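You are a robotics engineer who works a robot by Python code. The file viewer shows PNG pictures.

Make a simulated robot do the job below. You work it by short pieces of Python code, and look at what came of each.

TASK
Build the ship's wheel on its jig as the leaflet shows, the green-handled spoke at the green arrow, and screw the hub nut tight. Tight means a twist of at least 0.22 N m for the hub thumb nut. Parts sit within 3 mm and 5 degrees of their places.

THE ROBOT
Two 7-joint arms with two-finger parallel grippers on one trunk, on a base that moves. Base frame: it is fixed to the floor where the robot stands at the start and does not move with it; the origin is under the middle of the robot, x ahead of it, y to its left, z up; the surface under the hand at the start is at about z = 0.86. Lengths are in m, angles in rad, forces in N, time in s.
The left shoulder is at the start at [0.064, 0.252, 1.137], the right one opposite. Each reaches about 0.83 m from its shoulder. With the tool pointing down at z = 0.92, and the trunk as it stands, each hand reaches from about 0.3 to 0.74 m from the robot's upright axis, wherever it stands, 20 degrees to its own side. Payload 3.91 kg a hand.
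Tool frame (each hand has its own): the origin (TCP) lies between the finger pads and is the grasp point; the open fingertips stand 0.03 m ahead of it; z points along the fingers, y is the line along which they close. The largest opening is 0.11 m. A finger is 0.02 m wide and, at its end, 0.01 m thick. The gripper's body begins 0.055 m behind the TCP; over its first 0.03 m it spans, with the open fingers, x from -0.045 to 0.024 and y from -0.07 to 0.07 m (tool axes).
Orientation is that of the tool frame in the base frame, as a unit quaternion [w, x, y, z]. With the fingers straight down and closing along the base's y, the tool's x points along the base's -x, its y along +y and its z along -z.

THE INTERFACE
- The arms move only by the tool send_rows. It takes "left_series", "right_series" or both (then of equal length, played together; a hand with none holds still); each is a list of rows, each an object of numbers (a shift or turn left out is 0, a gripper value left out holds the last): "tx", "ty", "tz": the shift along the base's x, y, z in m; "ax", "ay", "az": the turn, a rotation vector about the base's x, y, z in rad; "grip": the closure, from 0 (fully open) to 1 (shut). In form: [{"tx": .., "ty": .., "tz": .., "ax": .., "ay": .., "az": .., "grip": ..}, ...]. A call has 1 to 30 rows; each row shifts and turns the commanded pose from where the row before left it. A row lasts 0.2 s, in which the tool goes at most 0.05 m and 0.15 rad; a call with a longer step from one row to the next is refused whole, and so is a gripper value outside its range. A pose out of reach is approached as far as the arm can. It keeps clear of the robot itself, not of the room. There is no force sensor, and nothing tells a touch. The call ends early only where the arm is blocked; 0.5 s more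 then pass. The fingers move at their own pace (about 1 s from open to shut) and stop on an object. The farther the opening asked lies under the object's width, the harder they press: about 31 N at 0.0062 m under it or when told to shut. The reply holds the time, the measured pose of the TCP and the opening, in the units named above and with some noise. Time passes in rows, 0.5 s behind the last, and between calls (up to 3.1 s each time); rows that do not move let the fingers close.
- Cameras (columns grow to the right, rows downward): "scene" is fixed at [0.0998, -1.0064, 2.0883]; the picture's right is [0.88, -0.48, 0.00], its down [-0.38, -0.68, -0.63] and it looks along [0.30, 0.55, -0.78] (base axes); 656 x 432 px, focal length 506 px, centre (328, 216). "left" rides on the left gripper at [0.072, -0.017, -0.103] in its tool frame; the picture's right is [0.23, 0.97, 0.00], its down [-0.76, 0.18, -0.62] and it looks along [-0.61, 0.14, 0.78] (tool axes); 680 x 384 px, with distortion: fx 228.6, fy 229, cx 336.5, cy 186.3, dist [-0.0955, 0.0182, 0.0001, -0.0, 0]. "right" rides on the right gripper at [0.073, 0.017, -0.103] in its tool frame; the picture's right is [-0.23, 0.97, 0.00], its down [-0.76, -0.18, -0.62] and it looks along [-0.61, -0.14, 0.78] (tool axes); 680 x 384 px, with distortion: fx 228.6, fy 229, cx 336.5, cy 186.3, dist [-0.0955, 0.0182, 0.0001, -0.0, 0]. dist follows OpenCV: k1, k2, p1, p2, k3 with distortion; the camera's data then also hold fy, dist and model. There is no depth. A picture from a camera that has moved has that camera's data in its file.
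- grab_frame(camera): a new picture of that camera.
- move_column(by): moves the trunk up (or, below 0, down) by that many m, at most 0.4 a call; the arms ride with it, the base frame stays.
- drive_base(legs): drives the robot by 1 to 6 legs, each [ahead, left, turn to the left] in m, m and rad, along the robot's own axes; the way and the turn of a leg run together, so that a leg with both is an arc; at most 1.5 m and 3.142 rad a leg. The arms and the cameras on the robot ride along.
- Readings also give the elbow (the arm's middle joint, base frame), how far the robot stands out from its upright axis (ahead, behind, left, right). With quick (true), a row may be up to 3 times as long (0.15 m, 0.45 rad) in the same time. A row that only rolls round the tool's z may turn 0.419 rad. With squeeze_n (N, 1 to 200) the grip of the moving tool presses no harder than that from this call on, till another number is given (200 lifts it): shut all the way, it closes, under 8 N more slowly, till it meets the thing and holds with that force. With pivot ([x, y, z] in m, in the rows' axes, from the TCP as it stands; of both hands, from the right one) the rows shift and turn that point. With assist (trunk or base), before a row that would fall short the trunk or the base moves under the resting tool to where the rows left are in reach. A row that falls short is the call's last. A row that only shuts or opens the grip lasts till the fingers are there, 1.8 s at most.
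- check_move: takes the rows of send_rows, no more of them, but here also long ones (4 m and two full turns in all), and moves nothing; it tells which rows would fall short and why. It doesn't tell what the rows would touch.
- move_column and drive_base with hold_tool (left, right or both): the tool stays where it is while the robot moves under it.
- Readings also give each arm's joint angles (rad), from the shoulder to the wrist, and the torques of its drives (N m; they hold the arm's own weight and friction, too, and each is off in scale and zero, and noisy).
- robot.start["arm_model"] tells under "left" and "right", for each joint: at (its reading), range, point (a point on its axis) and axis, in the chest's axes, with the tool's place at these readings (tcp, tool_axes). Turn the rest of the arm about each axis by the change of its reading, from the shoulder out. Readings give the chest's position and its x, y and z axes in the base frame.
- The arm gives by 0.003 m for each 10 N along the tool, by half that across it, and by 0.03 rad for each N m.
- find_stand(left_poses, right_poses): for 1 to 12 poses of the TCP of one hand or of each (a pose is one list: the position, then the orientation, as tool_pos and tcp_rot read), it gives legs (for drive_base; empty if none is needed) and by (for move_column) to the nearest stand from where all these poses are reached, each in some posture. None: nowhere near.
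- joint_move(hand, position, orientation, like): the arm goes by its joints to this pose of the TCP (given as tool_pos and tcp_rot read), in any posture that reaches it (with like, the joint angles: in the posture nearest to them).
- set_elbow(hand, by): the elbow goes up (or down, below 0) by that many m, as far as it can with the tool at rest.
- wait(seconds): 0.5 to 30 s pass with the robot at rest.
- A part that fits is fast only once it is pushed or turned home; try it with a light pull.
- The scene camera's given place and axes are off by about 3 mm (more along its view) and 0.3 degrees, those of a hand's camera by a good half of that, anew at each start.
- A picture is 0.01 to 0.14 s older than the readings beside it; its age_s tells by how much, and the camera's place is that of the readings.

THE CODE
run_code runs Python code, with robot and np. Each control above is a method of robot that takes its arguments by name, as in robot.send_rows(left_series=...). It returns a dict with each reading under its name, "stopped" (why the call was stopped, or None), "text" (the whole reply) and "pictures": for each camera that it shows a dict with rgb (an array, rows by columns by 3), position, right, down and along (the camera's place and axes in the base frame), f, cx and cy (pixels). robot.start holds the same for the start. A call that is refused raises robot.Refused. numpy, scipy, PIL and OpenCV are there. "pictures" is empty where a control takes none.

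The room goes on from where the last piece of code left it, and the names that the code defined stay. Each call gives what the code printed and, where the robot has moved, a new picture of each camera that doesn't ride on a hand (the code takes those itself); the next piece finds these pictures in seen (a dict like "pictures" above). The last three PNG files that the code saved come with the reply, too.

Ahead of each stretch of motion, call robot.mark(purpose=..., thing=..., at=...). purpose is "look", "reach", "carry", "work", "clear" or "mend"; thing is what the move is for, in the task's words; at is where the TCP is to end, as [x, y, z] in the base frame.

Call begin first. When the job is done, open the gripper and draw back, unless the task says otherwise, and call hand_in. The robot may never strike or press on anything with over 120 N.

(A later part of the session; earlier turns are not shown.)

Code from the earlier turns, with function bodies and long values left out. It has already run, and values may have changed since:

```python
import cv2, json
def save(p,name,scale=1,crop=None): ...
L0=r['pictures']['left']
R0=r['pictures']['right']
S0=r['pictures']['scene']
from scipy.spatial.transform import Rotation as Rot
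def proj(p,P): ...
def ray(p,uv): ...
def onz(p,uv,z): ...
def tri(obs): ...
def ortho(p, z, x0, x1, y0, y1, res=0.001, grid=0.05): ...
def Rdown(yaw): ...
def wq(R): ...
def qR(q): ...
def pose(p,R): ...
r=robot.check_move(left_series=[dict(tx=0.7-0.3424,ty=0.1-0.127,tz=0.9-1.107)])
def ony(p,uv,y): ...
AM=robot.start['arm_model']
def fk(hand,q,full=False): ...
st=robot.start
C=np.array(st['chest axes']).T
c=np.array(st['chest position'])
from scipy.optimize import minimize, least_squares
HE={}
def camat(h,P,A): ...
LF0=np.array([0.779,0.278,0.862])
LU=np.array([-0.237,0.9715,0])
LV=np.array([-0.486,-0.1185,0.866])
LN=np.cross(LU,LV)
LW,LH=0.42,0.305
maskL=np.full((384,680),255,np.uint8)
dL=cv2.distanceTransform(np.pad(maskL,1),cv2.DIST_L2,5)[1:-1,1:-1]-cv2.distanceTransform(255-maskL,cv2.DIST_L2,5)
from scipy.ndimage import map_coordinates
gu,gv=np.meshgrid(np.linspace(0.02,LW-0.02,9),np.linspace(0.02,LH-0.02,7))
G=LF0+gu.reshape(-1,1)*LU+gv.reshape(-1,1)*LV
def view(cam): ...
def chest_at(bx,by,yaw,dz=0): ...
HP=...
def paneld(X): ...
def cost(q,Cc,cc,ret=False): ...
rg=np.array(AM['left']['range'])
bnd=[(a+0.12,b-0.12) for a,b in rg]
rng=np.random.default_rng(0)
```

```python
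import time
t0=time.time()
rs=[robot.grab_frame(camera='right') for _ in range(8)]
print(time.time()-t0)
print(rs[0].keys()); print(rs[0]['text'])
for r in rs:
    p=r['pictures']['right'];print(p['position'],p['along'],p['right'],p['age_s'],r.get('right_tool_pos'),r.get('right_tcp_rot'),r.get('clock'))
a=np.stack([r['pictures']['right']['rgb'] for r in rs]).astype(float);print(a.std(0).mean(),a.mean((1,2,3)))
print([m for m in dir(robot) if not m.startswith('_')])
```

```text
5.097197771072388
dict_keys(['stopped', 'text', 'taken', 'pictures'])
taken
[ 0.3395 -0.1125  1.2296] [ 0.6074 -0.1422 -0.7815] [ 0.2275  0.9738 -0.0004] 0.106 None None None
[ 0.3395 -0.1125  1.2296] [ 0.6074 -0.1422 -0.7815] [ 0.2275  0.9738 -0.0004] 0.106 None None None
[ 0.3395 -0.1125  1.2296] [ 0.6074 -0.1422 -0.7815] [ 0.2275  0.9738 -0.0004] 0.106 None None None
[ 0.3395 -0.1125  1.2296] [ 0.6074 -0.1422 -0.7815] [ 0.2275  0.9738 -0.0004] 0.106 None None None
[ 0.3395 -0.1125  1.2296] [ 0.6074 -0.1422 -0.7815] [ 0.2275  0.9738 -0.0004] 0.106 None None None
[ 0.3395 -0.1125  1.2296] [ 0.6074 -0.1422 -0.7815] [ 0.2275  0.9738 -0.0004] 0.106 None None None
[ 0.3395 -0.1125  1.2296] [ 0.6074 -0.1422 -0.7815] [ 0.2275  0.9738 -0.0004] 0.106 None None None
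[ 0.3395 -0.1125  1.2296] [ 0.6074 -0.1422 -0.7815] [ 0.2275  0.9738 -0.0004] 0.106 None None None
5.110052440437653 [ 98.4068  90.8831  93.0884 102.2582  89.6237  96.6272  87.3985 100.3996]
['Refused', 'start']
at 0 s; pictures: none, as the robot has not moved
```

```python
CUR={'left':np.array(st['left_tool_pos']),'right':np.array(st['right_tool_pos'])}
def chk0(h,p,yaw):
    d=np.array(p)-CUR[h]
    r=robot.check_move(**{h+'_series':[dict(tx=d[0],ty=d[1],tz=0,az=yaw),dict(tz=d[2])]});return r['text']
for x in (0.72,0.76,0.80,0.85): print('L far',x,chk0('left',[x,0.15,0.89],0))
for p,yaw in [([0.20,0.2,0.89],0),([0.16,0.2,0.89],1.57),([0.16,0.2,0.89],-1.57),([0.17,0.45,0.89],1.57),([0.17,0.45,0.89],-1.57)]: print('L near',p,yaw,chk0('left',p,yaw))
for p,yaw in [([0.21,-0.025,0.89],1.57),([0.21,-0.025,0.89],-1.57),([0.16,-0.14,0.89],1.57),([0.16,-0.14,0.89],-1.57),([0.2,-0.55,0.89],0),([0.17,-0.44,0.89],0),([0.21,-0.33,0.89],0)]: print('R near',p,yaw,chk0('right',p,yaw))
```

```text
L far 0.72 left hand would fall short: row 1, 2 (row 1: the arm is stretched; short by 0.043 m and 0.0 rad; the last pose is in reach with the trunk moved by -0.2 m; with assist the robot looks for a place from which the rows are in reach)
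L far 0.76 left hand would fall short: row 1, 2 (row 1: the arm is stretched; short by 0.084 m and 0.0 rad; no clear posture reaches the last pose from here; it does with the base 0.1 m ahead and 0.0 to the left and the trunk moved by -0.15; with assist the robot looks for a place from which the rows are in reach)
L far 0.8 left hand would fall short: row 1, 2 (row 1: the arm is stretched; short by 0.124 m and 0.0 rad; no clear posture reaches the last pose from here; it does with the base 0.2 m ahead and 0.0 to the left; with assist the robot looks for a place from which the rows are in reach)
L far 0.85 left hand would fall short: row 1, 2 (row 1: the arm is stretched; short by 0.174 m and 0.0 rad; no clear posture reaches the last pose from here; it does with the base 0.2 m ahead and 0.0 to the left and the trunk moved by -0.15; with assist the robot looks for a place from which the rows are in reach)
L near [0.2, 0.2, 0.89] 0 left hand would fall short: row 1, 2 (row 1: the arm would meet the robot's body; short by 0.107 m and 0.0 rad; no clear posture reaches the last pose from here; it does with the base -0.071 m ahead and -0.071 to the left and the trunk moved by -0.3; with assist the robot looks for a place from which the rows are in reach)
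L near [0.16, 0.2, 0.89] 1.57 left hand would fall short: row 1, 2 (row 1: the arm would meet the robot's body; short by 0.124 m and 0.977 rad; the last pose is in reach with the trunk moved by -0.4 m; with assist the robot looks for a place from which the rows are in reach)
L near [0.16, 0.2, 0.89] -1.57 left hand would fall short: row 1, 2 (row 1: the arm would meet the robot's body; short by 0.142 m and 1.117 rad; the last pose is in reach with the trunk moved by -0.4 m; with assist the robot looks for a place from which the rows are in reach)
L near [0.17, 0.45, 0.89] 1.57 left hand would fall short: row 1, 2 (row 1: joint 4 at its end (1 is at the shoulder); short by 0.198 m and 0.855 rad; the last pose is in reach with the trunk moved by 0.05 m; with assist the robot looks for a place from which the rows are in reach)
L near [0.17, 0.45, 0.89] -1.57 left hand would fall short: row 1, 2 (row 1: joint 4 at its end (1 is at the shoulder); short by 0.198 m and 0.855 rad; the last pose is in reach with the trunk moved by 0.05 m; with assist the robot looks for a place from which the rows are in reach)
R near [0.21, -0.025, 0.89] 1.57 right hand would fall short: row 1, 2 (row 1: the arm would meet the robot's body; short by 0.088 m and 0.611 rad; another posture of the arm reaches the last pose; with assist the robot looks for a place from which the rows are in reach)
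R near [0.21, -0.025, 0.89] -1.57 right hand would fall short: row 1, 2 (row 1: the arm would meet the robot's body; short by 0.088 m and 0.611 rad; another posture of the arm reaches the last pose; with assist the robot looks for a place from which the rows are in reach)
R near [0.16, -0.14, 0.89] 1.57 right hand would fall short: row 1, 2 (row 1: the arm would meet the robot's body; short by 0.128 m and 0.803 rad; no clear posture reaches the last pose from here; it does with the base -0.2 m ahead and 0.0 to the left; it does with the tool turned by [-0.367, 0.367, 0.0] rad about the base axes; with assist the robot looks for a place from which the rows are in reach)
R near [0.16, -0.14, 0.89] -1.57 right hand would fall short: row 1, 2 (row 1: the arm would meet the robot's body; short by 0.128 m and 0.803 rad; no clear posture reaches the last pose from here; it does with the base -0.2 m ahead and 0.0 to the left; it does with the tool turned by [-0.367, 0.367, 0.0] rad about the base axes; with assist the robot looks for a place from which the rows are in reach)
R near [0.2, -0.55, 0.89] 0 right hand would fall short: row 1, 2 (row 1: joint 1, 6 at its end (1 is at the shoulder); short by 0.187 m and 0.0 rad; another posture of the arm reaches the last pose; with assist the robot looks for a place from which the rows are in reach)
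R near [0.17, -0.44, 0.89] 0 right hand would fall short: row 1, 2 (row 1: joint 1, 4, 6 at its end (1 is at the shoulder); short by 0.109 m and 0.0 rad; the last pose is in reach with the trunk moved by 0.1 m; with assist the robot looks for a place from which the rows are in reach)
R near [0.21, -0.33, 0.89] 0 right hand would fall short: row 1, 2 (row 1: joint 4 at its end (1 is at the shoulder); short by 0.047 m and 0.0 rad; the last pose is in reach with the trunk moved by 0.1 m; with assist the robot looks for a place from which the rows are in reach)
at 0 s; pictures: scene
```

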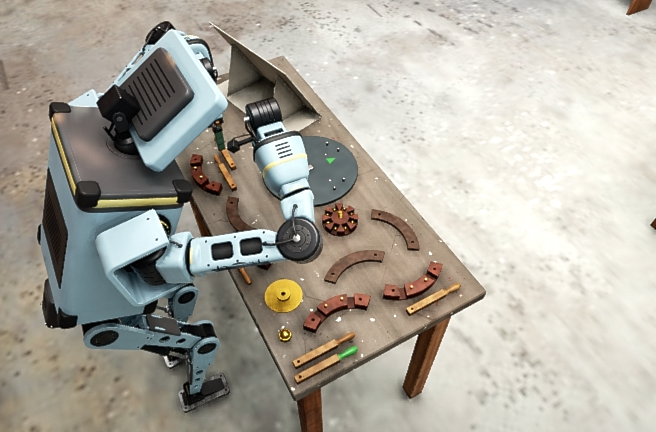

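```python
from scipy.spatial.transform import Slerp
from scipy.interpolate import CubicSpline, PchipInterpolator
def cost2(q,Cc,cc):
    P,A,pts,_=fk('left',q,True);P=Cc@P+cc;A=Cc@A;pts=pts@Cc.T+cc
    cam=camat('left',P,A);s,m=view(cam)
    X=HP@A.T+P;fa=pts[3]+np.linspace(0,1,6)[:,None]*(pts[5]-pts[3])
    pen=np.sum(np.maximum(0,0.055-paneld(X))**2)+np.sum(np.maximum(0,0.12-paneld(fa))**2)
    return -np.mean(np.log(s))+1000*pen+0.002*np.mean(np.maximum(0,5-m)**2)
Cc,cc=chest_at(0.11,0,0);bnd[3]=(0.55,2.4);bnd[6]=(-2.8,2.8);bnd[5]=(-1.85,1.85)
for q0 in([2.6,0.52,-2.18,0.86,2.31,-1.79,-2.8],[2.5,0.6,-1.5,0.7,1.7,-1.7,-2.8],[2.7,0.9,-1.8,0.9,2.0,-1.7,-2.8]):
    o=minimize(cost2,np.array(q0),args=(Cc,cc),bounds=bnd,method='L-BFGS-B')
    P,A,s,m,cam=cost(o.x,Cc,cc,True);print(o.fun,o.x,'\n',P,'z',A[:,2],'x',A[:,0],'cam',cam['position'],'vis',m.mean(),'res',np.percentile(s[m],[10,50,90]))
    print(Rot.from_matrix(A@Rdown(0).as_matrix().T).as_euler('ZYX',degrees=True))
```

```text
code9:9: RuntimeWarning: divide by zero encountered in log
  return -np.mean(np.log(s))+1000*pen+0.002*np.mean(np.maximum(0,5-m)**2)
scipy/optimize/_numdiff.py:686: RuntimeWarning: invalid value encountered in subtract
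  df = [f_eval - f0 for f_eval in f_evals]
0.3736023545711006 [ 2.6035  0.5044 -2.1845  0.8656  2.2306 -1.8092 -2.8   ] 
 [0.7099 0.3337 1.1427] z [-0.1604 -0.0539 -0.9856] x [ 0.9825  0.0868 -0.1647] cam [0.796  0.3625 1.2314] vis 0.7619047619047619 res [0.6244 0.7568 0.9119]
[-174.951    -9.4778    2.2641]
1.3881434177901306 [ 2.5  0.6 -1.5  0.7  1.7 -1.7 -2.8] 
 [0.7696 0.3809 1.2419] z [ 0.3454 -0.1718 -0.9226] x [0.9274 0.213  0.3075] cam [0.7989 0.4304 1.3551] vis 0.6507936507936508 res [0.3308 0.4372 0.658 ]
[-167.0666   17.9097   14.1624]
0.9369117878804535 [ 2.7  0.9 -1.8  0.9  2.  -1.7 -2.8] 
 [0.6913 0.4732 1.2479] z [ 0.3304 -0.2829 -0.9004] x [0.9224 0.2988 0.2446] cam [0.7208 0.5394 1.352 ] vis 0.8888888888888888 res [0.2743 0.3962 0.6208]
[-162.0532   14.1606   21.774 ]
at 0 s; pictures: none, as the robot has not moved
```

```python
import pickle
LOG=[];PICS=[]
def note_read(r):
    global RD
    if 'left_tool_pos' in r:
        RD={k:v for k,v in r.items() if k not in('pictures','text')};LOG.append(RD)
    return r
RD={k:v for k,v in st.items() if k not in('pictures','text','arm_model')}
def snap(cam,tag='',n=3):
    ps=[robot.grab_frame(camera=cam)['pictures'][cam] for _ in range(n)]
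    a=np.stack([p['rgb'] for p in ps]).astype(float)
    p=dict(ps[-1]);p['rgb']=np.clip(a.mean(0)+0.5,0,255).astype(np.uint8);p['cam']=cam;p['tag']=tag;p['rd']=RD;p['id']=len(PICS)
    PICS.append(p);return p
for cam,p in(('left',L0),('right',R0),('scene',S0)):
    snap(cam,'start')
robot.mark(purpose='look',thing='leaflet',at=[0.70,0.40,1.18])
r=note_read(robot.drive_base(legs=[[0.11,0,0]]));print(r['text'])
L1=snap('left','fwd');R1=snap('right','fwd');S1=snap('scene','fwd')
for p in(L1,R1):print(p['id'],p['position'],p['along'])
save(L1,'l.png',2);save(R1,'r.png',2)
```

```text
clock: 1.8
left_tool_pos: [0.4513, 0.1274, 1.1077]
left_tcp_rot: [0.0, -0.001, 1.0, 0.0]
left_opening: 0.1101
left_joint angles: [2.32, 0.639, -1.311, 2.199, 2.012, -1.772, 1.635]
left_joint torques: [13.84, 0.08, 6.07, -1.94, -0.03, 0.06, -0.04]
left_elbow: [0.4445, 0.426, 1.2242]
right_tool_pos: [0.5223, -0.1277, 1.1271]
right_tcp_rot: [0.001, -0.001, 1.0, 0.0]
right_opening: 0.1102
right_joint angles: [2.133, 0.538, -1.107, 1.943, -1.29, 2.011, -1.655]
right_joint torques: [13.8, 0.59, 7.88, -1.03, 0.03, -0.03, 0.05]
right_elbow: [0.4714, -0.399, 1.1771]
trunk travel left (down, up): [-0.4, 0.114]
robot x, y, heading: [0.1116, 0.0053, -0.0]
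stands out: [0.462, 0.291, 0.496, 0.472]
chest position: [0.1536, 0.0001, 1.1468]
chest axes: [[0.8928, 0.0013, -0.4504], [-0.0014, 1.0, 0.0], [0.4504, 0.0006, 0.8928]]
3 [0.3778 0.1105 1.2109] [ 0.608   0.1417 -0.7813]
4 [ 0.4503 -0.1115  1.2297] [ 0.6081 -0.1428 -0.7809]
at 2 s; pictures: scene, l.png, r.png
```

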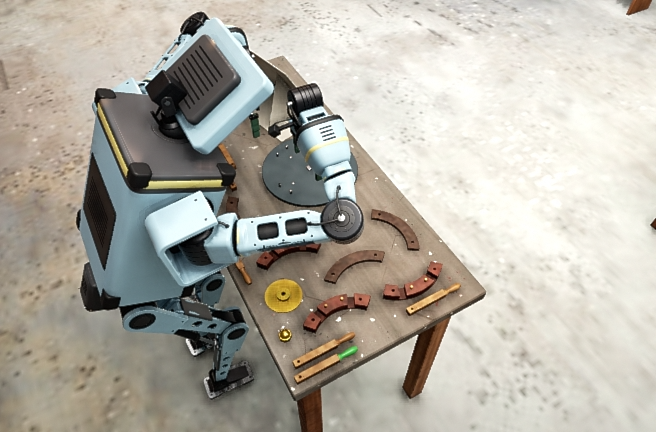

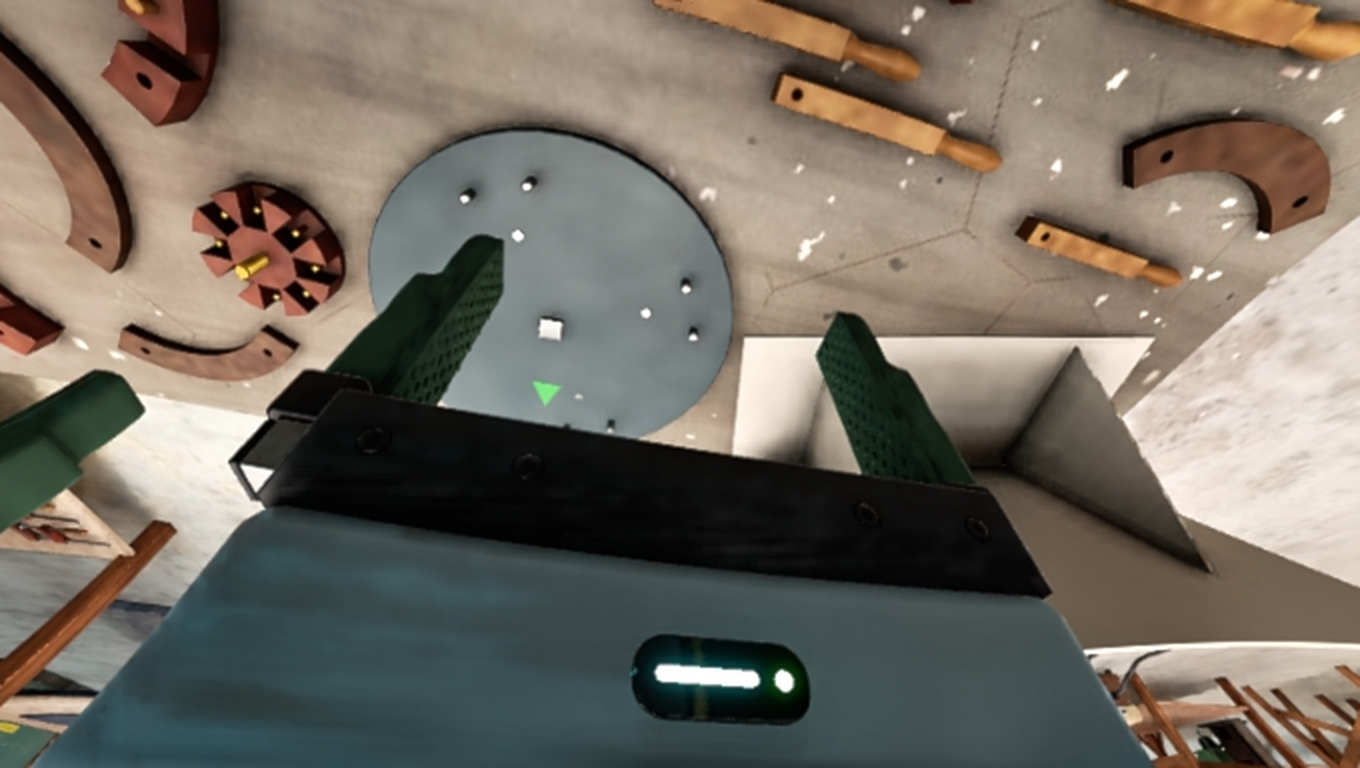

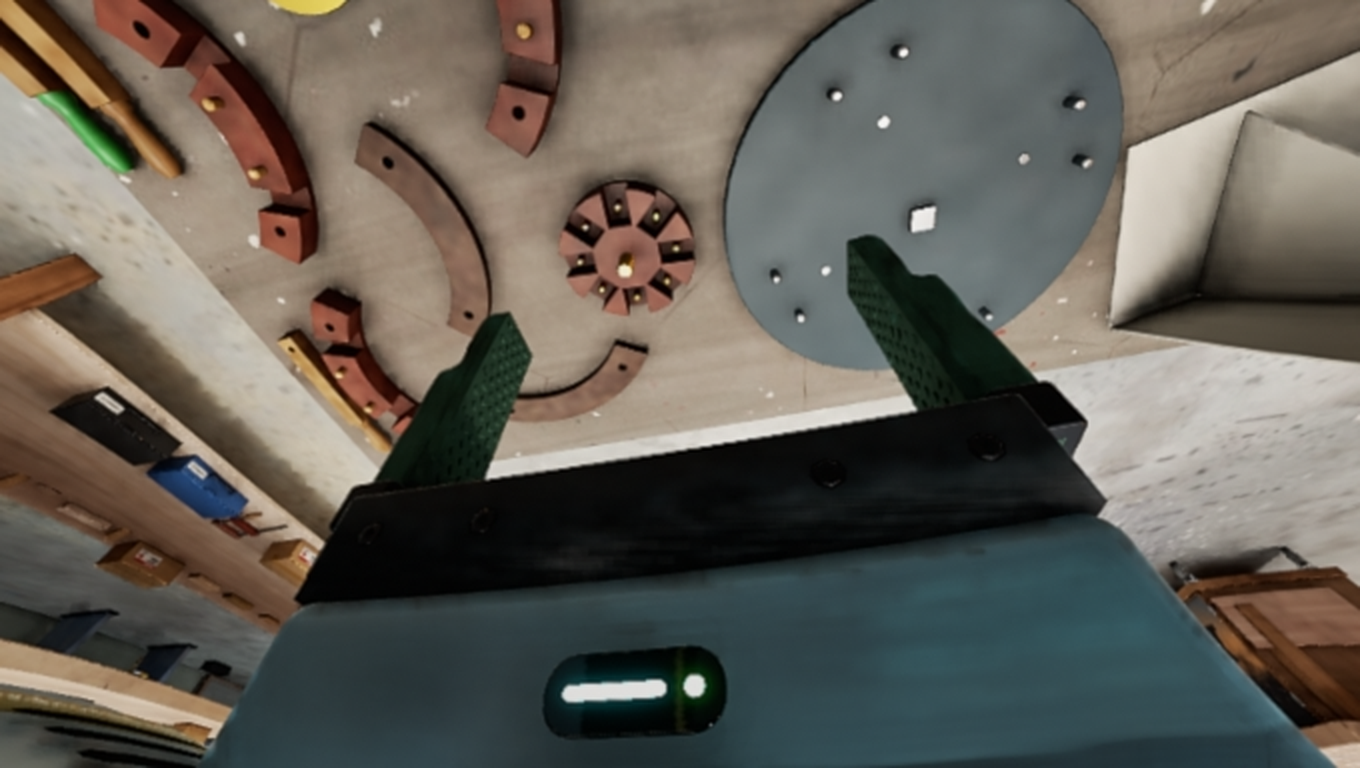

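```python
CMD={'left':[np.array([0.4520,0.1274,1.1072]),Rdown(0)],'right':[np.array([0.5225,-0.1280,1.1271]),Rdown(0)]}
GRIP={'left':0.0,'right':0.0}
def Rt(yaw,pitch=0,roll=0):  # degrees; tilt about base y / base x
    return Rot.from_euler('x',roll,degrees=True)*Rot.from_euler('y',pitch,degrees=True)*Rdown(np.radians(yaw))
def path(h,wps,vmax=0.045,wmax=0.14,nmin=1,ease=True,dense=400):
    """wps: list of (pos,Rot); smooth curve through them; returns list of (pos,Rot) per row"""
    P=[CMD[h][0]]+[np.array(w[0],float) for w in wps];R=[CMD[h][1]]+[w[1] for w in wps]
    seg=[max(np.linalg.norm(P[i+1]-P[i])/vmax,(R[i+1]*R[i].inv()).magnitude()/wmax,1e-3) for i in range(len(P)-1)]
    T=np.r_[0,np.cumsum(seg)];fp=PchipInterpolator(T,np.array(P)) if len(P)>2 else (lambda t:P[0]+np.outer(t/T[-1],P[1]-P[0]))
    sl=Slerp(T,Rot.concatenate(R));t=np.linspace(0,T[-1],dense);t[-1]=T[-1]
    pp=fp(t);rr=sl(t);ds=np.maximum(np.linalg.norm(np.diff(pp,axis=0),axis=1)/vmax,(rr[1:]*rr[:-1].inv()).magnitude()/wmax)+1e-9
    S=np.r_[0,np.cumsum(ds)]
    n=max(nmin,int(np.ceil(S[-1])))
    while True:
        w=np.ones(n)
        if ease and n>=3: w[0]=0.55;w[-1]=0.45
        if ease and n>=6: w[-1]=0.3;w[-2]=0.7
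        if S[-1]/w.sum()<=1.0: break
        n+=1
    s=np.cumsum(w)/w.sum()*S[-1];tt=np.clip(np.interp(s,S,t),0,T[-1])
    return list(zip(fp(tt),sl(tt)))
def rows_of(h,poses,grips=None):
    p0,r0=CMD[h];rows=[]
    for i,(p,r) in enumerate(poses):
        d=p-p0;a=(r*r0.inv()).as_rotvec()
        row=dict(tx=float(d[0]),ty=float(d[1]),tz=float(d[2]),ax=float(a[0]),ay=float(a[1]),az=float(a[2]))
        if grips is not None and grips[i] is not None: row['grip']=float(grips[i])
        rows.append(row);p0,r0=p,r
    return rows
def check(h,poses):
    if len(poses)>30: poses=[poses[i] for i in np.unique(np.linspace(0,len(poses)-1,30).round().astype(int))]
    return robot.check_move(**{h+'_series':rows_of(h,poses)})['text']
for P,R in[([0.70,0.40,1.18],Rt(-170,8)),([0.70,0.42,1.20],Rt(-170,4)),([0.69,0.43,1.17],Rt(-170,5)),([0.70,0.45,1.19],Rt(-170,8,8)),([0.68,0.45,1.19],Rt(-170,5,0))]:
    A=R.as_matrix();cam=camat('left',np.array(P),A);s,m=view(cam)
    ps=path('left',[([0.56,0.19,1.195],Rt(-75)),(P,R)])
    cl=min(paneld(HP@r.as_matrix().T+p).min() for p,r in ps)
    print(P,A[:,2],'vis',(m>0).mean(),np.percentile(s,[10,50,90]),len(ps),'clear',cl,check('left',ps))
```

```text
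[0.7, 0.4, 1.18] [-0.1392  0.     -0.9903] vis 0.873015873015873 [0.4924 0.652  0.8424] 23 clear 0.037966190915790204 every row is in reach
[0.7, 0.42, 1.2] [-0.0698  0.     -0.9976] vis 0.9206349206349206 [0.4299 0.5896 0.7632] 23 clear 0.045978552998979856 every row is in reach
[0.69, 0.43, 1.17] [-0.0872 -0.     -0.9962] vis 0.9206349206349206 [0.4705 0.6442 0.8589] 23 clear 0.03388098730273933 every row is in reach
[0.7, 0.45, 1.19] [-0.1392  0.1378 -0.9806] vis 0.9047619047619048 [0.4512 0.5966 0.7803] 23 clear 0.04615013281289638 every row is in reach
[0.68, 0.45, 1.19] [-0.0872 -0.     -0.9962] vis 0.9047619047619048 [0.4455 0.6008 0.8079] 23 clear 0.03933395831135787 every row is in reach
at 2 s; pictures: scene
```

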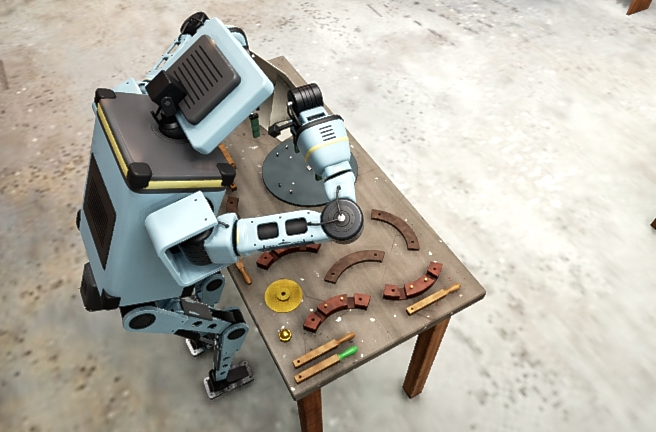

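```python
def go(left=None,right=None,lg=None,rg=None,verbose=True,**kw):
    """left/right: pose lists; lg/rg: grip lists (or a number: set from first row)"""
    n=max(len(left or []),len(right or []));ser={}
    for h,ps,g in(('left',left,lg),('right',right,rg)):
        if ps is None: continue
        if g is None: g=[None]*len(ps)
        elif np.isscalar(g): g=[g]+[None]*(len(ps)-1)
        g=list(g)+[None]*(n-len(g));ps=list(ps)+[ps[-1]]*(n-len(ps));ser[h]=(ps,g)
    k=int(np.ceil(n/30));b=np.linspace(0,n,k+1).round().astype(int)
    for i0,i1 in zip(b[:-1],b[1:]):
        args={h+'_series':rows_of(h,ps[i0:i1],g[i0:i1]) for h,(ps,g) in ser.items()}
        r=note_read(robot.send_rows(**args,**kw))
        for h,(ps,g) in ser.items():
            CMD[h]=[np.array(ps[i1-1][0]),ps[i1-1][1]]
            for v in g[i0:i1]:
                if v is not None: GRIP[h]=v
        RD['cmd']={h:(CMD[h][0].copy(),CMD[h][1]) for h in CMD}
        if r['stopped']: print('STOPPED',r['stopped']);print(r['text']);break
    extra=[k for k in r if k not in st and k!='pictures']
    if extra: print({k:r[k] for k in extra})
    if verbose:
        for h in ser: rep(h)
    return r
def rep(h):
    p=np.array(RD[h+'_tool_pos']);e=(qR(RD[h+'_tcp_rot'])*CMD[h][1].inv()).as_rotvec()
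    print('t=%.1f'%RD['clock'],h,'pos',p,'err mm',np.round((p-CMD[h][0])*1000,1),'rot mrad',np.round(e*1000),'open',RD[h+'_opening'],'q',RD[h+'_joint angles'],'tau',RD[h+'_joint torques'],'elb',RD[h+'_elbow'],'chest',RD['chest position'])
def leafimg(p,res=0.0003,m=0.02):
    u=np.arange(-m,LW+m,res);v=np.arange(LH+m,-m,-res);U,V=np.meshgrid(u,v)
    uv=proj(p,LF0+U[...,None]*LU+V[...,None]*LV).astype(np.float32)
    return cv2.remap(p['rgb'],uv[...,0],uv[...,1],cv2.INTER_LANCZOS4)
robot.mark(purpose='look',thing='leaflet',at=[0.70,0.41,1.18])
r=go(left=path('left',[([0.56,0.19,1.195],Rt(-75)),([0.70,0.41,1.18],Rt(-170,8))]))
L2=snap('left','leaf',8);R2=snap('right','leaf')
save(L2,'l.png',2);save(leafimg(L2),'leaf.png')
```

```text
{"left joints allow a turn about the tool's z of": [0.0, -5.934]}
t=6.8 left pos [0.7011 0.4107 1.1787] err mm [ 1.1  0.7 -1.3] rot mrad [-2.  1.  6.] open 0.1101 q [2.532, 0.585, -1.866, 0.709, 1.868, -2.012, -2.854] tau [19.62, -2.96, 3.96, -0.36, -0.03, 0.04, -0.08] elb [0.4361, 0.41, 1.2724] chest [0.1561, 0.0006, 1.1471]
at 7 s; pictures: scene, l.png, leaf.png
```

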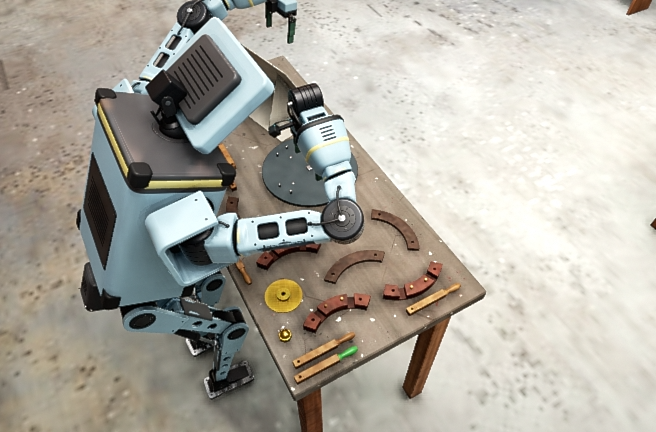

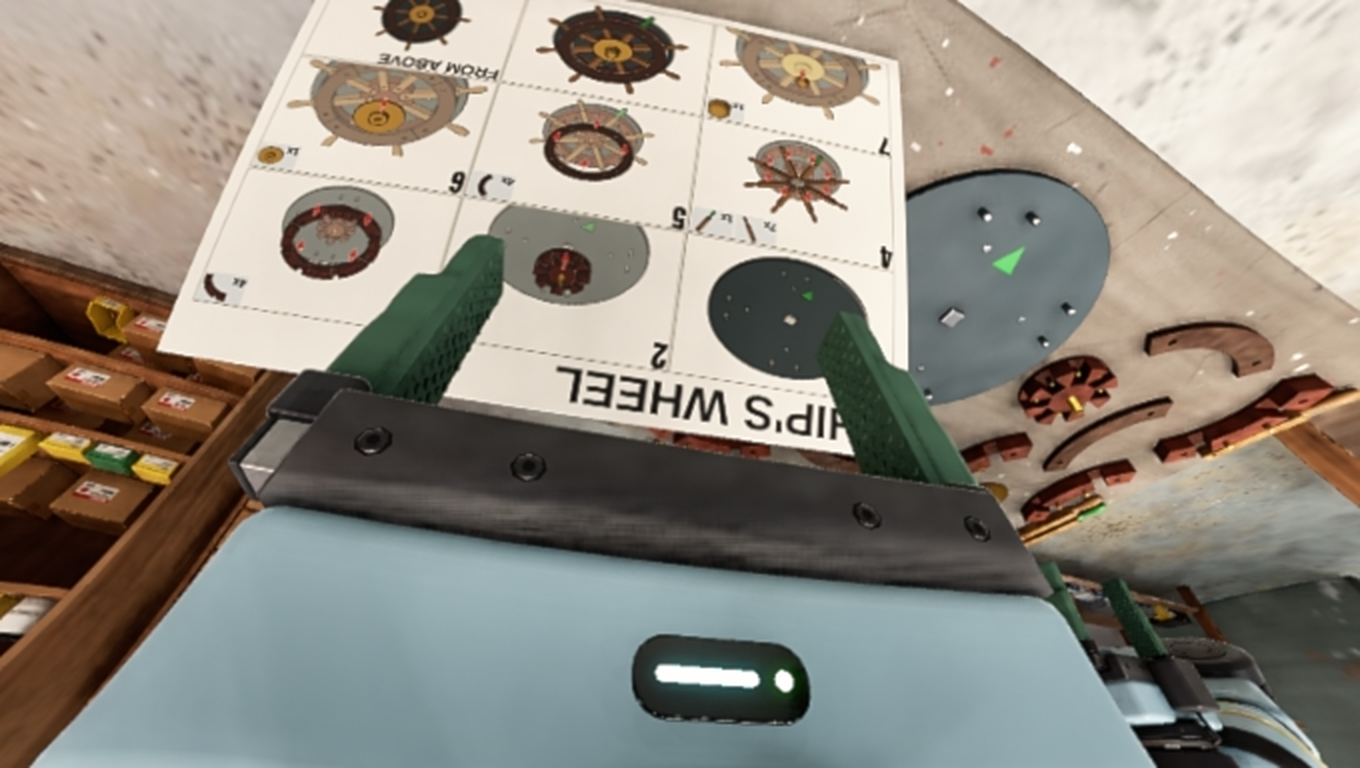

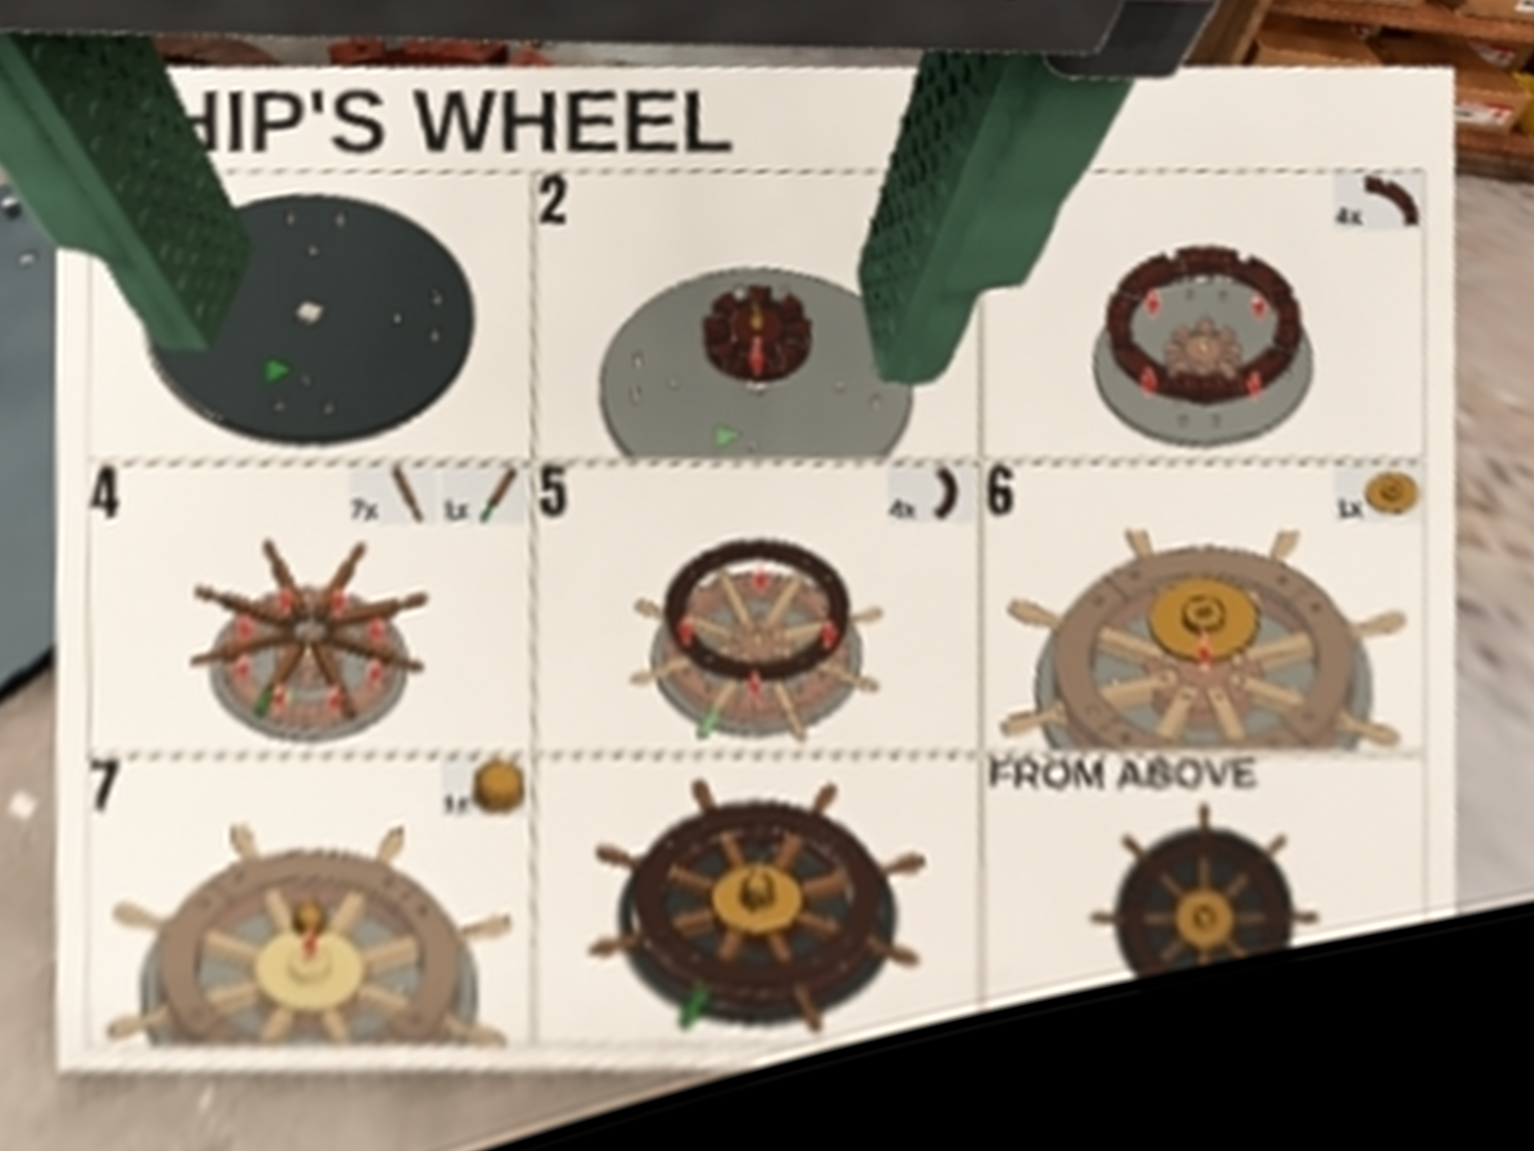

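```python
def zoom(p,box,s=8,gamma=0.8,ticks=10):
    x0,y0,x1,y1=box
    u,v=np.meshgrid(x0+(np.arange((x1-x0)*s))/s,y0+(np.arange((y1-y0)*s))/s)
    im=cv2.remap(p['rgb'],u.astype(np.float32),v.astype(np.float32),cv2.INTER_LANCZOS4)
    im=np.ascontiguousarray((255*(im/255.)**gamma).astype(np.uint8))
    if ticks:
        for x in range(-(-x0//ticks)*ticks,x1,ticks):
            cv2.line(im,((x-x0)*s,0),((x-x0)*s,8),(0,0,255),1);cv2.putText(im,str(x),((x-x0)*s+2,20),0,0.4,(0,0,255),1)
        for y in range(-(-y0//ticks)*ticks,y1,ticks):
            cv2.line(im,(0,(y-y0)*s),(8,(y-y0)*s),(0,0,255),1);cv2.putText(im,str(y),(10,(y-y0)*s+4),0,0.4,(0,0,255),1)
    return im
def hcat(*ims):
    h=max(i.shape[0] for i in ims);return np.concatenate([np.pad(i,((0,h-i.shape[0]),(0,6),(0,0))) for i in ims],1)
def vcat(*ims):
    w=max(i.shape[1] for i in ims);return np.concatenate([np.pad(i,((0,6),(0,w-i.shape[1]),(0,0))) for i in ims],0)
for p in PICS: print(p['id'],p['cam'],p['tag'])
save(vcat(hcat(zoom(R2,(270,80,360,170),8),zoom(L1,(90,80,180,170),8)),hcat(zoom(PICS[1],(290,135,380,210),8),zoom(L2,(490,160,580,235),8))),'a.png')
save(hcat(zoom(L2,(450,80,560,205),7),zoom(L1,(220,80,360,220),6)),'b.png')
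```

```text
0 left start
1 right start
2 scene start
3 left fwd
4 right fwd
5 scene fwd
6 left leaf
7 right leaf
at 7 s; pictures: a.png, b.png
```

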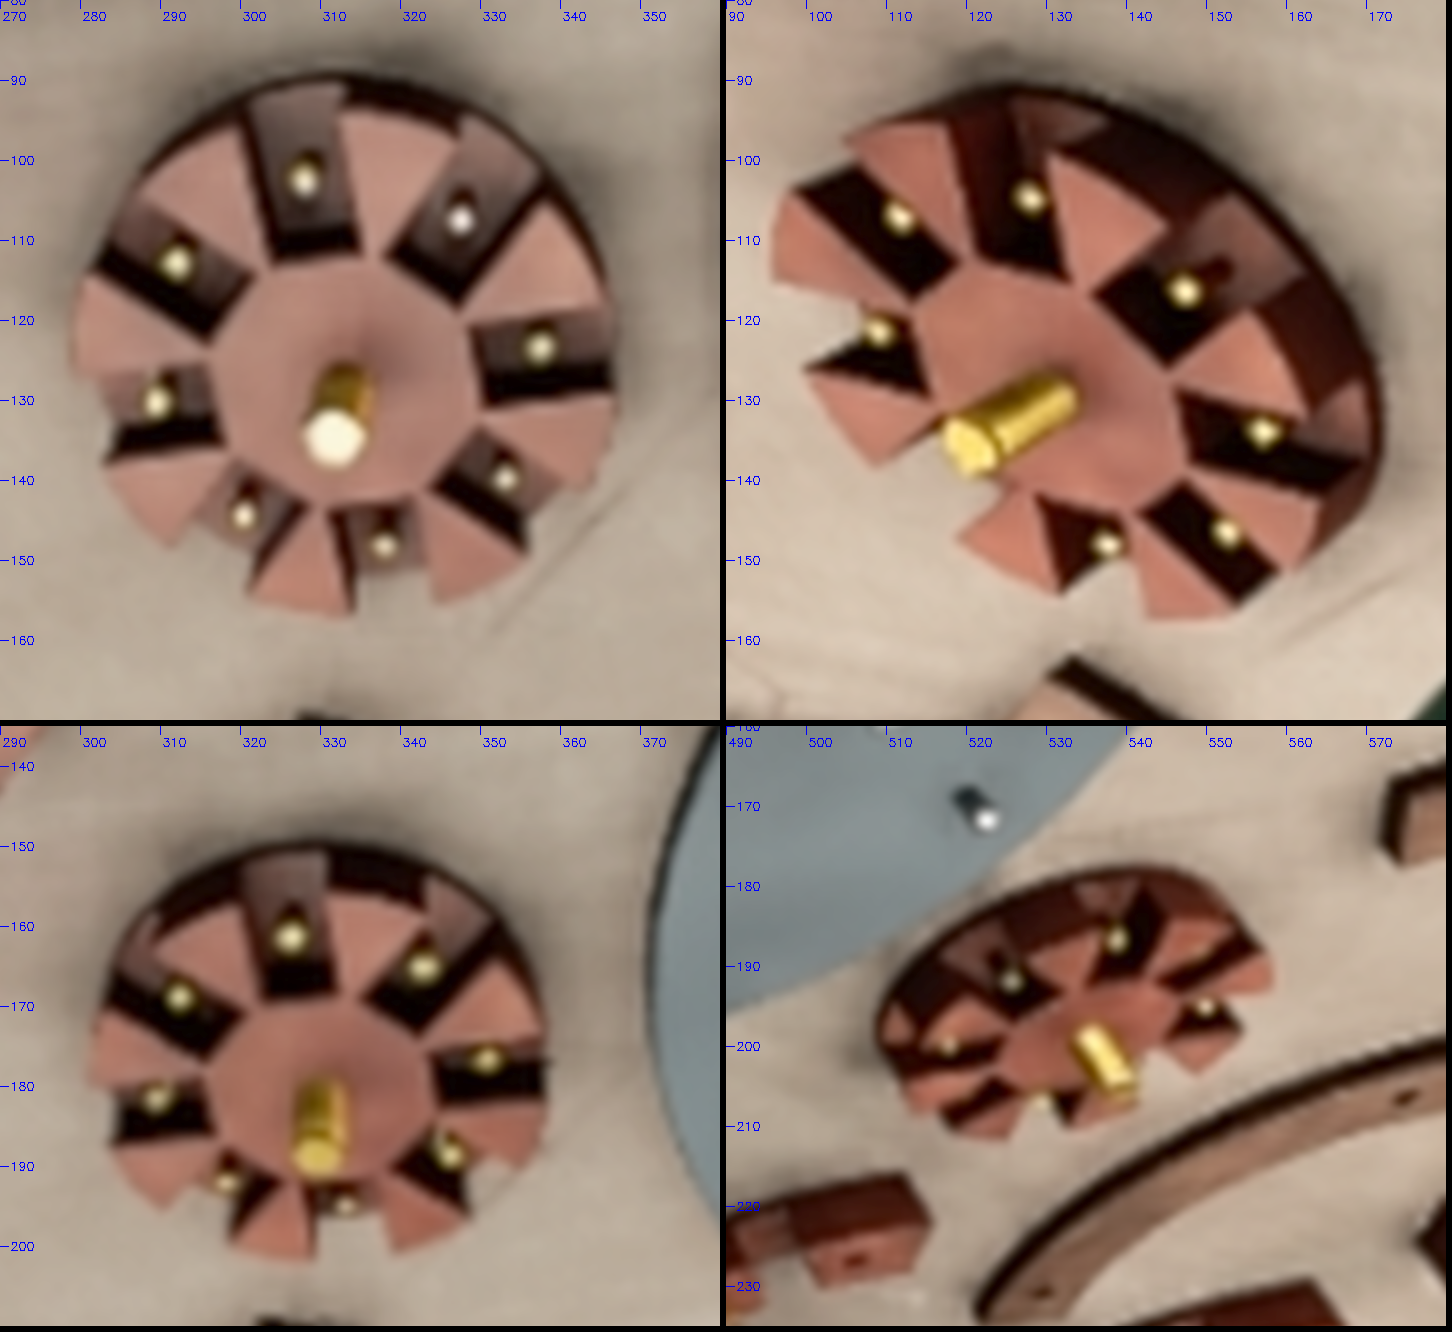

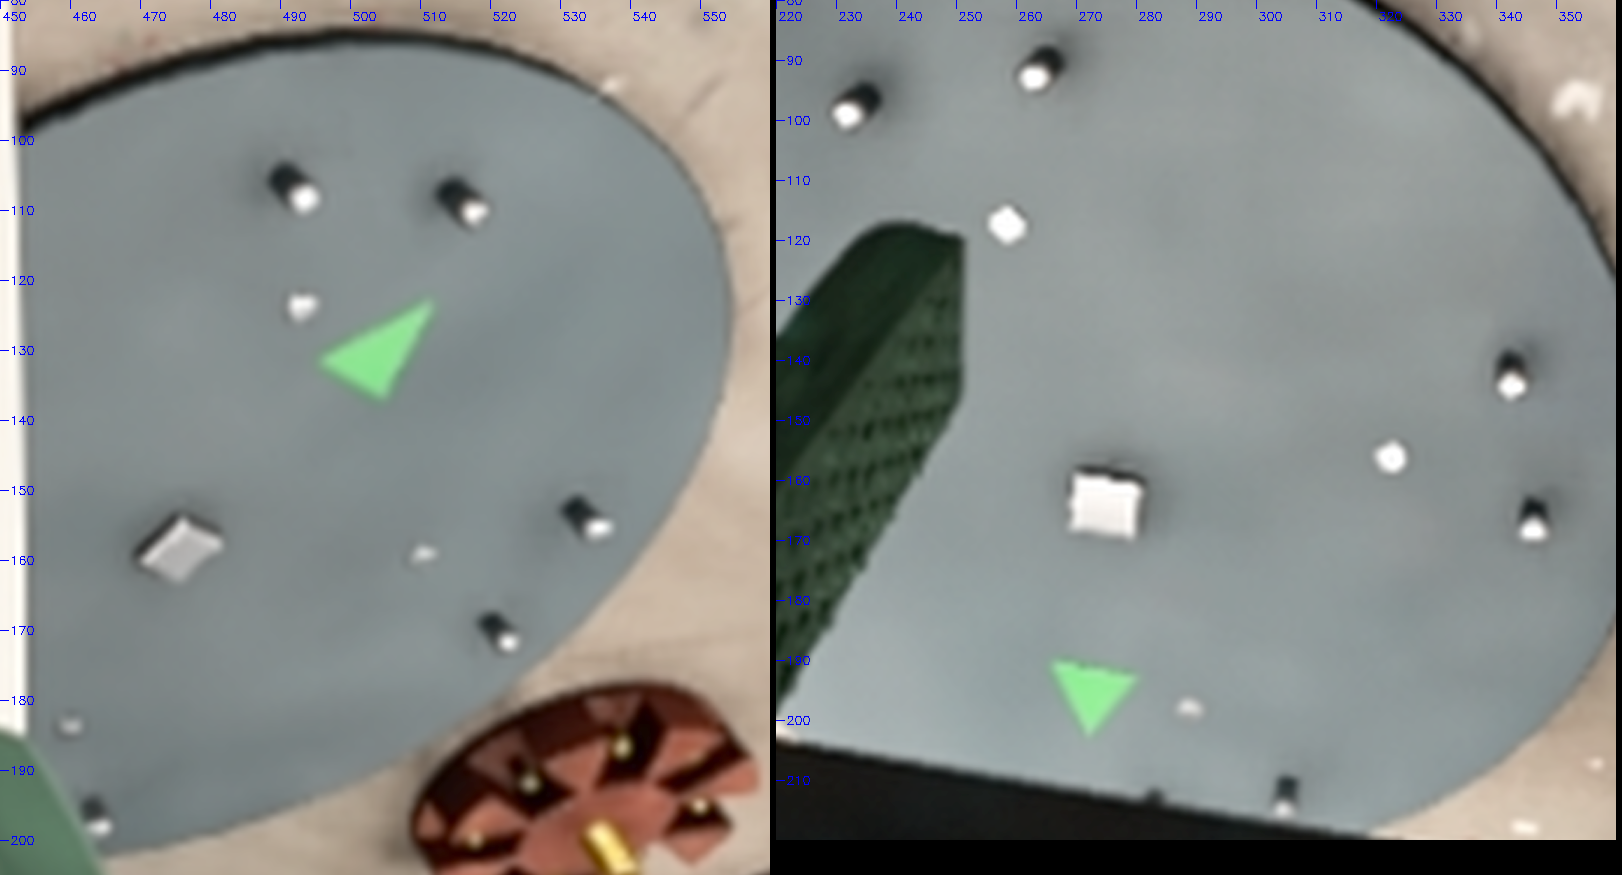

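```python
from scipy import ndimage as ndi
from scipy.sparse import lil_matrix
def gray(p):
    if 'g' not in p: p['g']=p['rgb'].astype(np.float32)@np.array([0.3,0.59,0.11],np.float32)
    return p['g']
def blob(p,uv,rad,sign=1,s=6,frac=0.5,img=None):
    g=gray(p) if img is None else img;uv=np.array(uv,float)
    for it in range(2):
        w=int(np.ceil((rad*1.8+1.5)*s));a=np.arange(-w,w+1)/s;U,V=np.meshgrid(a,a)
        im=sign*cv2.remap(g,(U+uv[0]).astype(np.float32),(V+uv[1]).astype(np.float32),cv2.INTER_CUBIC,borderMode=cv2.BORDER_REPLICATE)
        rr=np.hypot(U,V);inner=rr<max(rad,1.5)
        k=np.argmax(np.where(inner,im,-1e9));pk=np.percentile(im[rr<max(rad,1.5)],90)
        bg=np.percentile(im[(rr>rad*1.3+0.5)&(rr<rad*1.8+1.5)],65)
        th=bg+frac*(pk-bg);lab,_=ndi.label((im>th)&(rr<rad*1.8+1.5));m=lab==lab.flat[k]
        uv=uv+np.array([U[m].mean(),V[m].mean()])
    return uv,np.sqrt(m.sum()/np.pi)/s,pk-bg
# rough points
obs={}
def add(name,pid,uv,rad=2,sign=1):
    q,r,cn=blob(PICS[pid],uv,rad,sign) if sign else (np.array(uv,float),0,0)
    obs.setdefault(name,{})[pid]=q
# hub pins, index k = direction 45k deg from +x
for k,uv in zip([4,3,2,1,0,7,6,5],[(308,102.5),(327.5,107),(337.5,123.3),(333,139.6),(318,148),(300.5,144.3),(289.5,130),(292,112.8)]): add('hp%d'%k,7,uv,1.8)
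for k,uv in zip([4,3,2,1,0,7,6,5],[(326.4,161.3),(343,165),(350.8,176.6),(346.3,188.6),(333.2,194.7),(318.2,191.8),(309.6,181.6),(312.5,169)]): add('hp%d'%k,1,uv,1.6)
for k,uv in zip([4,3,2,1,0,6,5],[(128,104.7),(147.3,116.2),(157,133.7),(152.6,146.2),(137.6,148),(109,121.3),(111.8,107)]): add('hp%d'%k,3,uv,1.8)
for k,uv in zip([1,0,6],[(525.7,191.7),(538.8,186.6),(550,195)]): add('hp%d'%k,6,uv,1.2)
for n in sorted(obs):
    X,e=tri([(PICS[i],uv) for i,uv in obs[n].items()]);print(n,X,np.round(e,2))
add('a',6,(493.3,108.2));add('a',3,(304.7,214.5),1.5)
add('b',6,(493,123.7));add('b',3,(288.7,197.7),1.5)
add('c',3,(263,92.6));add('c',7,(451.5,25.6));add('c',1,(449,105.5))
add('d',3,(258.5,117.3),3);add('d',7,(441.5,61),3)
add('e',3,(342.6,144),2);add('e',7,(540,51.5),2)
add('f',3,(322.5,156),2);add('f',7,(511.5,79),2)
for n in 'abcdef':
    X,e=tri([(PICS[i],uv) for i,uv in obs[n].items()]);print(n,X,np.round(e,2))
```

```text
hp0 [ 0.6268 -0.1825  0.8786] [3.12 3.4  3.28 8.13]
hp1 [ 0.6083 -0.1495  0.8903] [5.5  4.32 3.47 9.  ]
hp2 [ 0.5947 -0.1433  0.8801] [0.61 0.52 0.24]
hp3 [ 0.5656 -0.1525  0.8804] [0.62 0.52 0.14]
hp4 [ 0.5515 -0.1798  0.8802] [0.71 0.61 0.35]
hp5 [ 0.561 -0.209  0.88 ] [0.69 0.56 0.14]
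hp6 [ 0.601  -0.2332  0.863 ] [4.39 1.91 4.82 4.36]
hp7 [ 0.6178 -0.2143  0.8791] [0.74 0.62]
a [0.7178 0.1238 0.8853] [0.56 0.49]
b [0.6917 0.087  0.8712] [0.45 0.44]
c [0.4915 0.0309 0.8857] [0.21 0.79 0.66]
d [0.5344 0.0234 0.8754] [0.05 0.03]
e [0.5452 0.1593 0.886 ] [0.1  0.09]
f [0.5808 0.1331 0.8746] [0.18 0.17]
at 7 s; pictures: none, as the robot has not moved
```

```python
for n in('hp0','hp1','hp6'): obs[n].pop(6)
for n in 'abcdef': obs.pop(n)
# gripper masks (open fingers) 
maskR=np.full((384,680),255,np.uint8)
cv2.fillPoly(maskR,[np.array([(60,384),(145,300),(163,258),(174,238),(212,182),(245,153),(260,153),(269,178),(247,236),(455,202),(421,146),(421,116),(440,114),(520,186),(548,208),(560,256),(680,375),(680,384)])],0)
MASK={'left':maskL,'right':maskR}
CAL={'left':np.zeros(6),'right':np.zeros(6),'scene':np.zeros(6)}
def cmat(p): return np.stack([p['right'],p['down'],p['along']],1)
def corr(p,cal=None,dp=None):
    """corrected camera: cal in camera axes (t, rotvec); dp per picture in base axes"""
    cal=CAL[p['cam']] if cal is None else cal
    dp=p.get('dp',np.zeros(6)) if dp is None else dp
    M=cmat(p);u,_,vt=np.linalg.svd(M);M=u@vt
    pos=p['position']+M@cal[:3]+dp[:3];M=Rot.from_rotvec(dp[3:]).as_matrix()@M@Rot.from_rotvec(cal[3:]).as_matrix()
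    q=dict(p);q.update(position=pos,right=M[:,0],down=M[:,1],along=M[:,2]);return q
def patch(c,X,half,res):
    a=np.arange(-half,half+1)*res;Y,Xx=np.meshgrid(X[1]-a,X[0]-a)
    uv=proj(c,np.stack([Xx,Y,np.full_like(Y,X[2])],-1)).astype(np.float32)
    return cv2.remap(gray(c),uv[...,0],uv[...,1],cv2.INTER_CUBIC),uv
def subpix(R):
    i,j=np.unravel_index(np.argmax(R),R.shape)
    if i in(0,R.shape[0]-1) or j in(0,R.shape[1]-1): return None,0
    g=np.array([R[i+1,j]-R[i-1,j],R[i,j+1]-R[i,j-1]])/2
    H=np.array([[R[i+1,j]+R[i-1,j]-2*R[i,j],(R[i+1,j+1]+R[i-1,j-1]-R[i+1,j-1]-R[i-1,j+1])/4],[0,R[i,j+1]+R[i,j-1]-2*R[i,j]]]);H[1,0]=H[0,1]
    try: d=-np.linalg.solve(H,g)
    except: return None,0
    if np.abs(d).max()>1.5: return None,0
    return np.array([i,j])+d,R[i,j]
# find white paint spots on the table
def spots(p,z=0.86):
    c=corr(p);im=ortho(c,z,0.23,0.83,-0.6,0.69,grid=0).astype(np.float32)
    g=im.min(2);bg=cv2.medianBlur(g.astype(np.uint8),31).astype(np.float32);out=[]
    lab,n=ndi.label((g-bg>35)&(bg>90))
    for i in range(1,n+1):
        m=lab==i
        if 8<m.sum()<250:
            r,cc=ndi.center_of_mass(m);r=int(r);cc=int(cc);w=im[max(r-13,0):r+14,max(cc-13,0):cc+14]
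            if w.shape[:2]==(27,27) and np.percentile(w.min(2),1)>0.62*bg[r,cc] and np.percentile(w[...,0]-w[...,2],3)>-3 and np.percentile(w[...,0]-w[...,2],98)<55: out.append([0.83-r*0.001,0.69-cc*0.001,z])
    return out
for p in PICS: gray(p)
TS=[]
for i in (0,1,3,7,6,2):
    for X in spots(PICS[i]):
        if all(np.linalg.norm(np.array(X)-Y)>0.014 for Y in TS): TS.append(np.array(X))
print(len(TS))
def visible(c,uv,marg=2):
    u,v=uv[...,0],uv[...,1];H,W=c['rgb'].shape[:2]
    ok=(u>marg)&(u<W-1-marg)&(v>marg)&(v<H-1-marg)
    if c['cam'] in MASK:
        ok=ok&(c.get('mask',MASK[c['cam']])[np.clip(v,0,H-1).astype(int),np.clip(u,0,W-1).astype(int)]>0)
    return ok
def resol(c,X):
    J=np.stack([proj(c,X+np.array([1e-3,0,0]))-proj(c,X),proj(c,X+np.array([0,1e-3,0]))-proj(c,X)]);return np.linalg.svd(J,compute_uv=False)[1]
TREF={}
def track_table(ids,search=7,thr=0.85):
    cs={i:corr(PICS[i]) for i in ids}
    for k,X in enumerate(TS):
        n='t%d'%k
        if n not in TREF:
            cand=[(resol(c,X),i) for i,c in cs.items() if visible(c,patch(c,X,24,0.0005)[1]).all() and patch(c,X,24,0.0005)[0].min()>60]
            if not cand: continue
            i=max(cand)[1];TREF[n]=i;obs[n]={i:proj(cs[i],X)}
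        c0=corr(PICS[TREF[n]]);X0=onz(c0,obs[n][TREF[n]],ZT)
        T=cv2.GaussianBlur(patch(c0,X0,22,0.0005)[0],(0,0),1.5)
        for i,c in cs.items():
            if i==TREF[n]: continue
            I,uv=patch(c,X0,22+2*search,0.0005)
            if not visible(c,uv[search*2-4:-search*2+4,search*2-4:-search*2+4]).all() or resol(c,X0)<0.2: continue
            d,s=subpix(cv2.matchTemplate(cv2.GaussianBlur(I,(0,0),1.5),T,cv2.TM_CCOEFF_NORMED))
            if d is not None and s>thr:
                d=(d-2*search)*0.0005;obs[n][i]=proj(c,X0-np.array([d[0],d[1],0]))
ZT=0.86
track_table([0,1,2,3,5,6,7])
print({i:sum(i in o and len(o)>1 for n,o in obs.items() if n[0]=='t') for i in range(8)})
```

```text
44
{0: 18, 1: 16, 2: 17, 3: 15, 4: 0, 5: 14, 6: 5, 7: 11}
at 7 s; pictures: none, as the robot has not moved
```

```python
def fromortho(pid,x,y,z): 
    c=corr(PICS[pid]);return onz(c,proj(c,np.array([x,y,0.865])),z)
for nm,a,b in[('rim hole',(0,0.483,-0.244),(1,0.480,-0.233)),('rim pin',(0,0.442,-0.229),(1,0.436,-0.209)),('cover',(0,0.48,-0.348),(1,0.479,-0.348)),('spoke',(0,0.400,0.199),(1,0.397,0.206)),('spoke',(2,0.268,-0.523),(1,0.272,-0.543)),('plate',(2,0.332,-0.328),(1,0.327,-0.337))]:
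    print(nm,tri([(corr(PICS[i]),proj(corr(PICS[i]),np.array([x,y,0.865]))) for i,x,y in(a,b)]))
```

```text
rim hole (array([ 0.4736, -0.2279,  0.8807]), [0.2128447622544456, 0.19618649859265136])
rim pin (array([ 0.4284, -0.2017,  0.8927]), [0.19557454256064238, 0.1773004610127021])
cover (array([ 0.4794, -0.3478,  0.8652]), [0.3698963472310032, 0.27388424116775684])
spoke (array([0.3953, 0.1959, 0.8768]), [0.1430801465300959, 0.16825739462559602])
spoke (array([ 0.2703, -0.5283,  0.8766]), [1.607756789549394, 3.896605346794155])
plate (array([ 0.3288, -0.3323,  0.8732]), [0.5899024752601413, 1.2851219210445082])
at 7 s; pictures: none, as the robot has not moved
```

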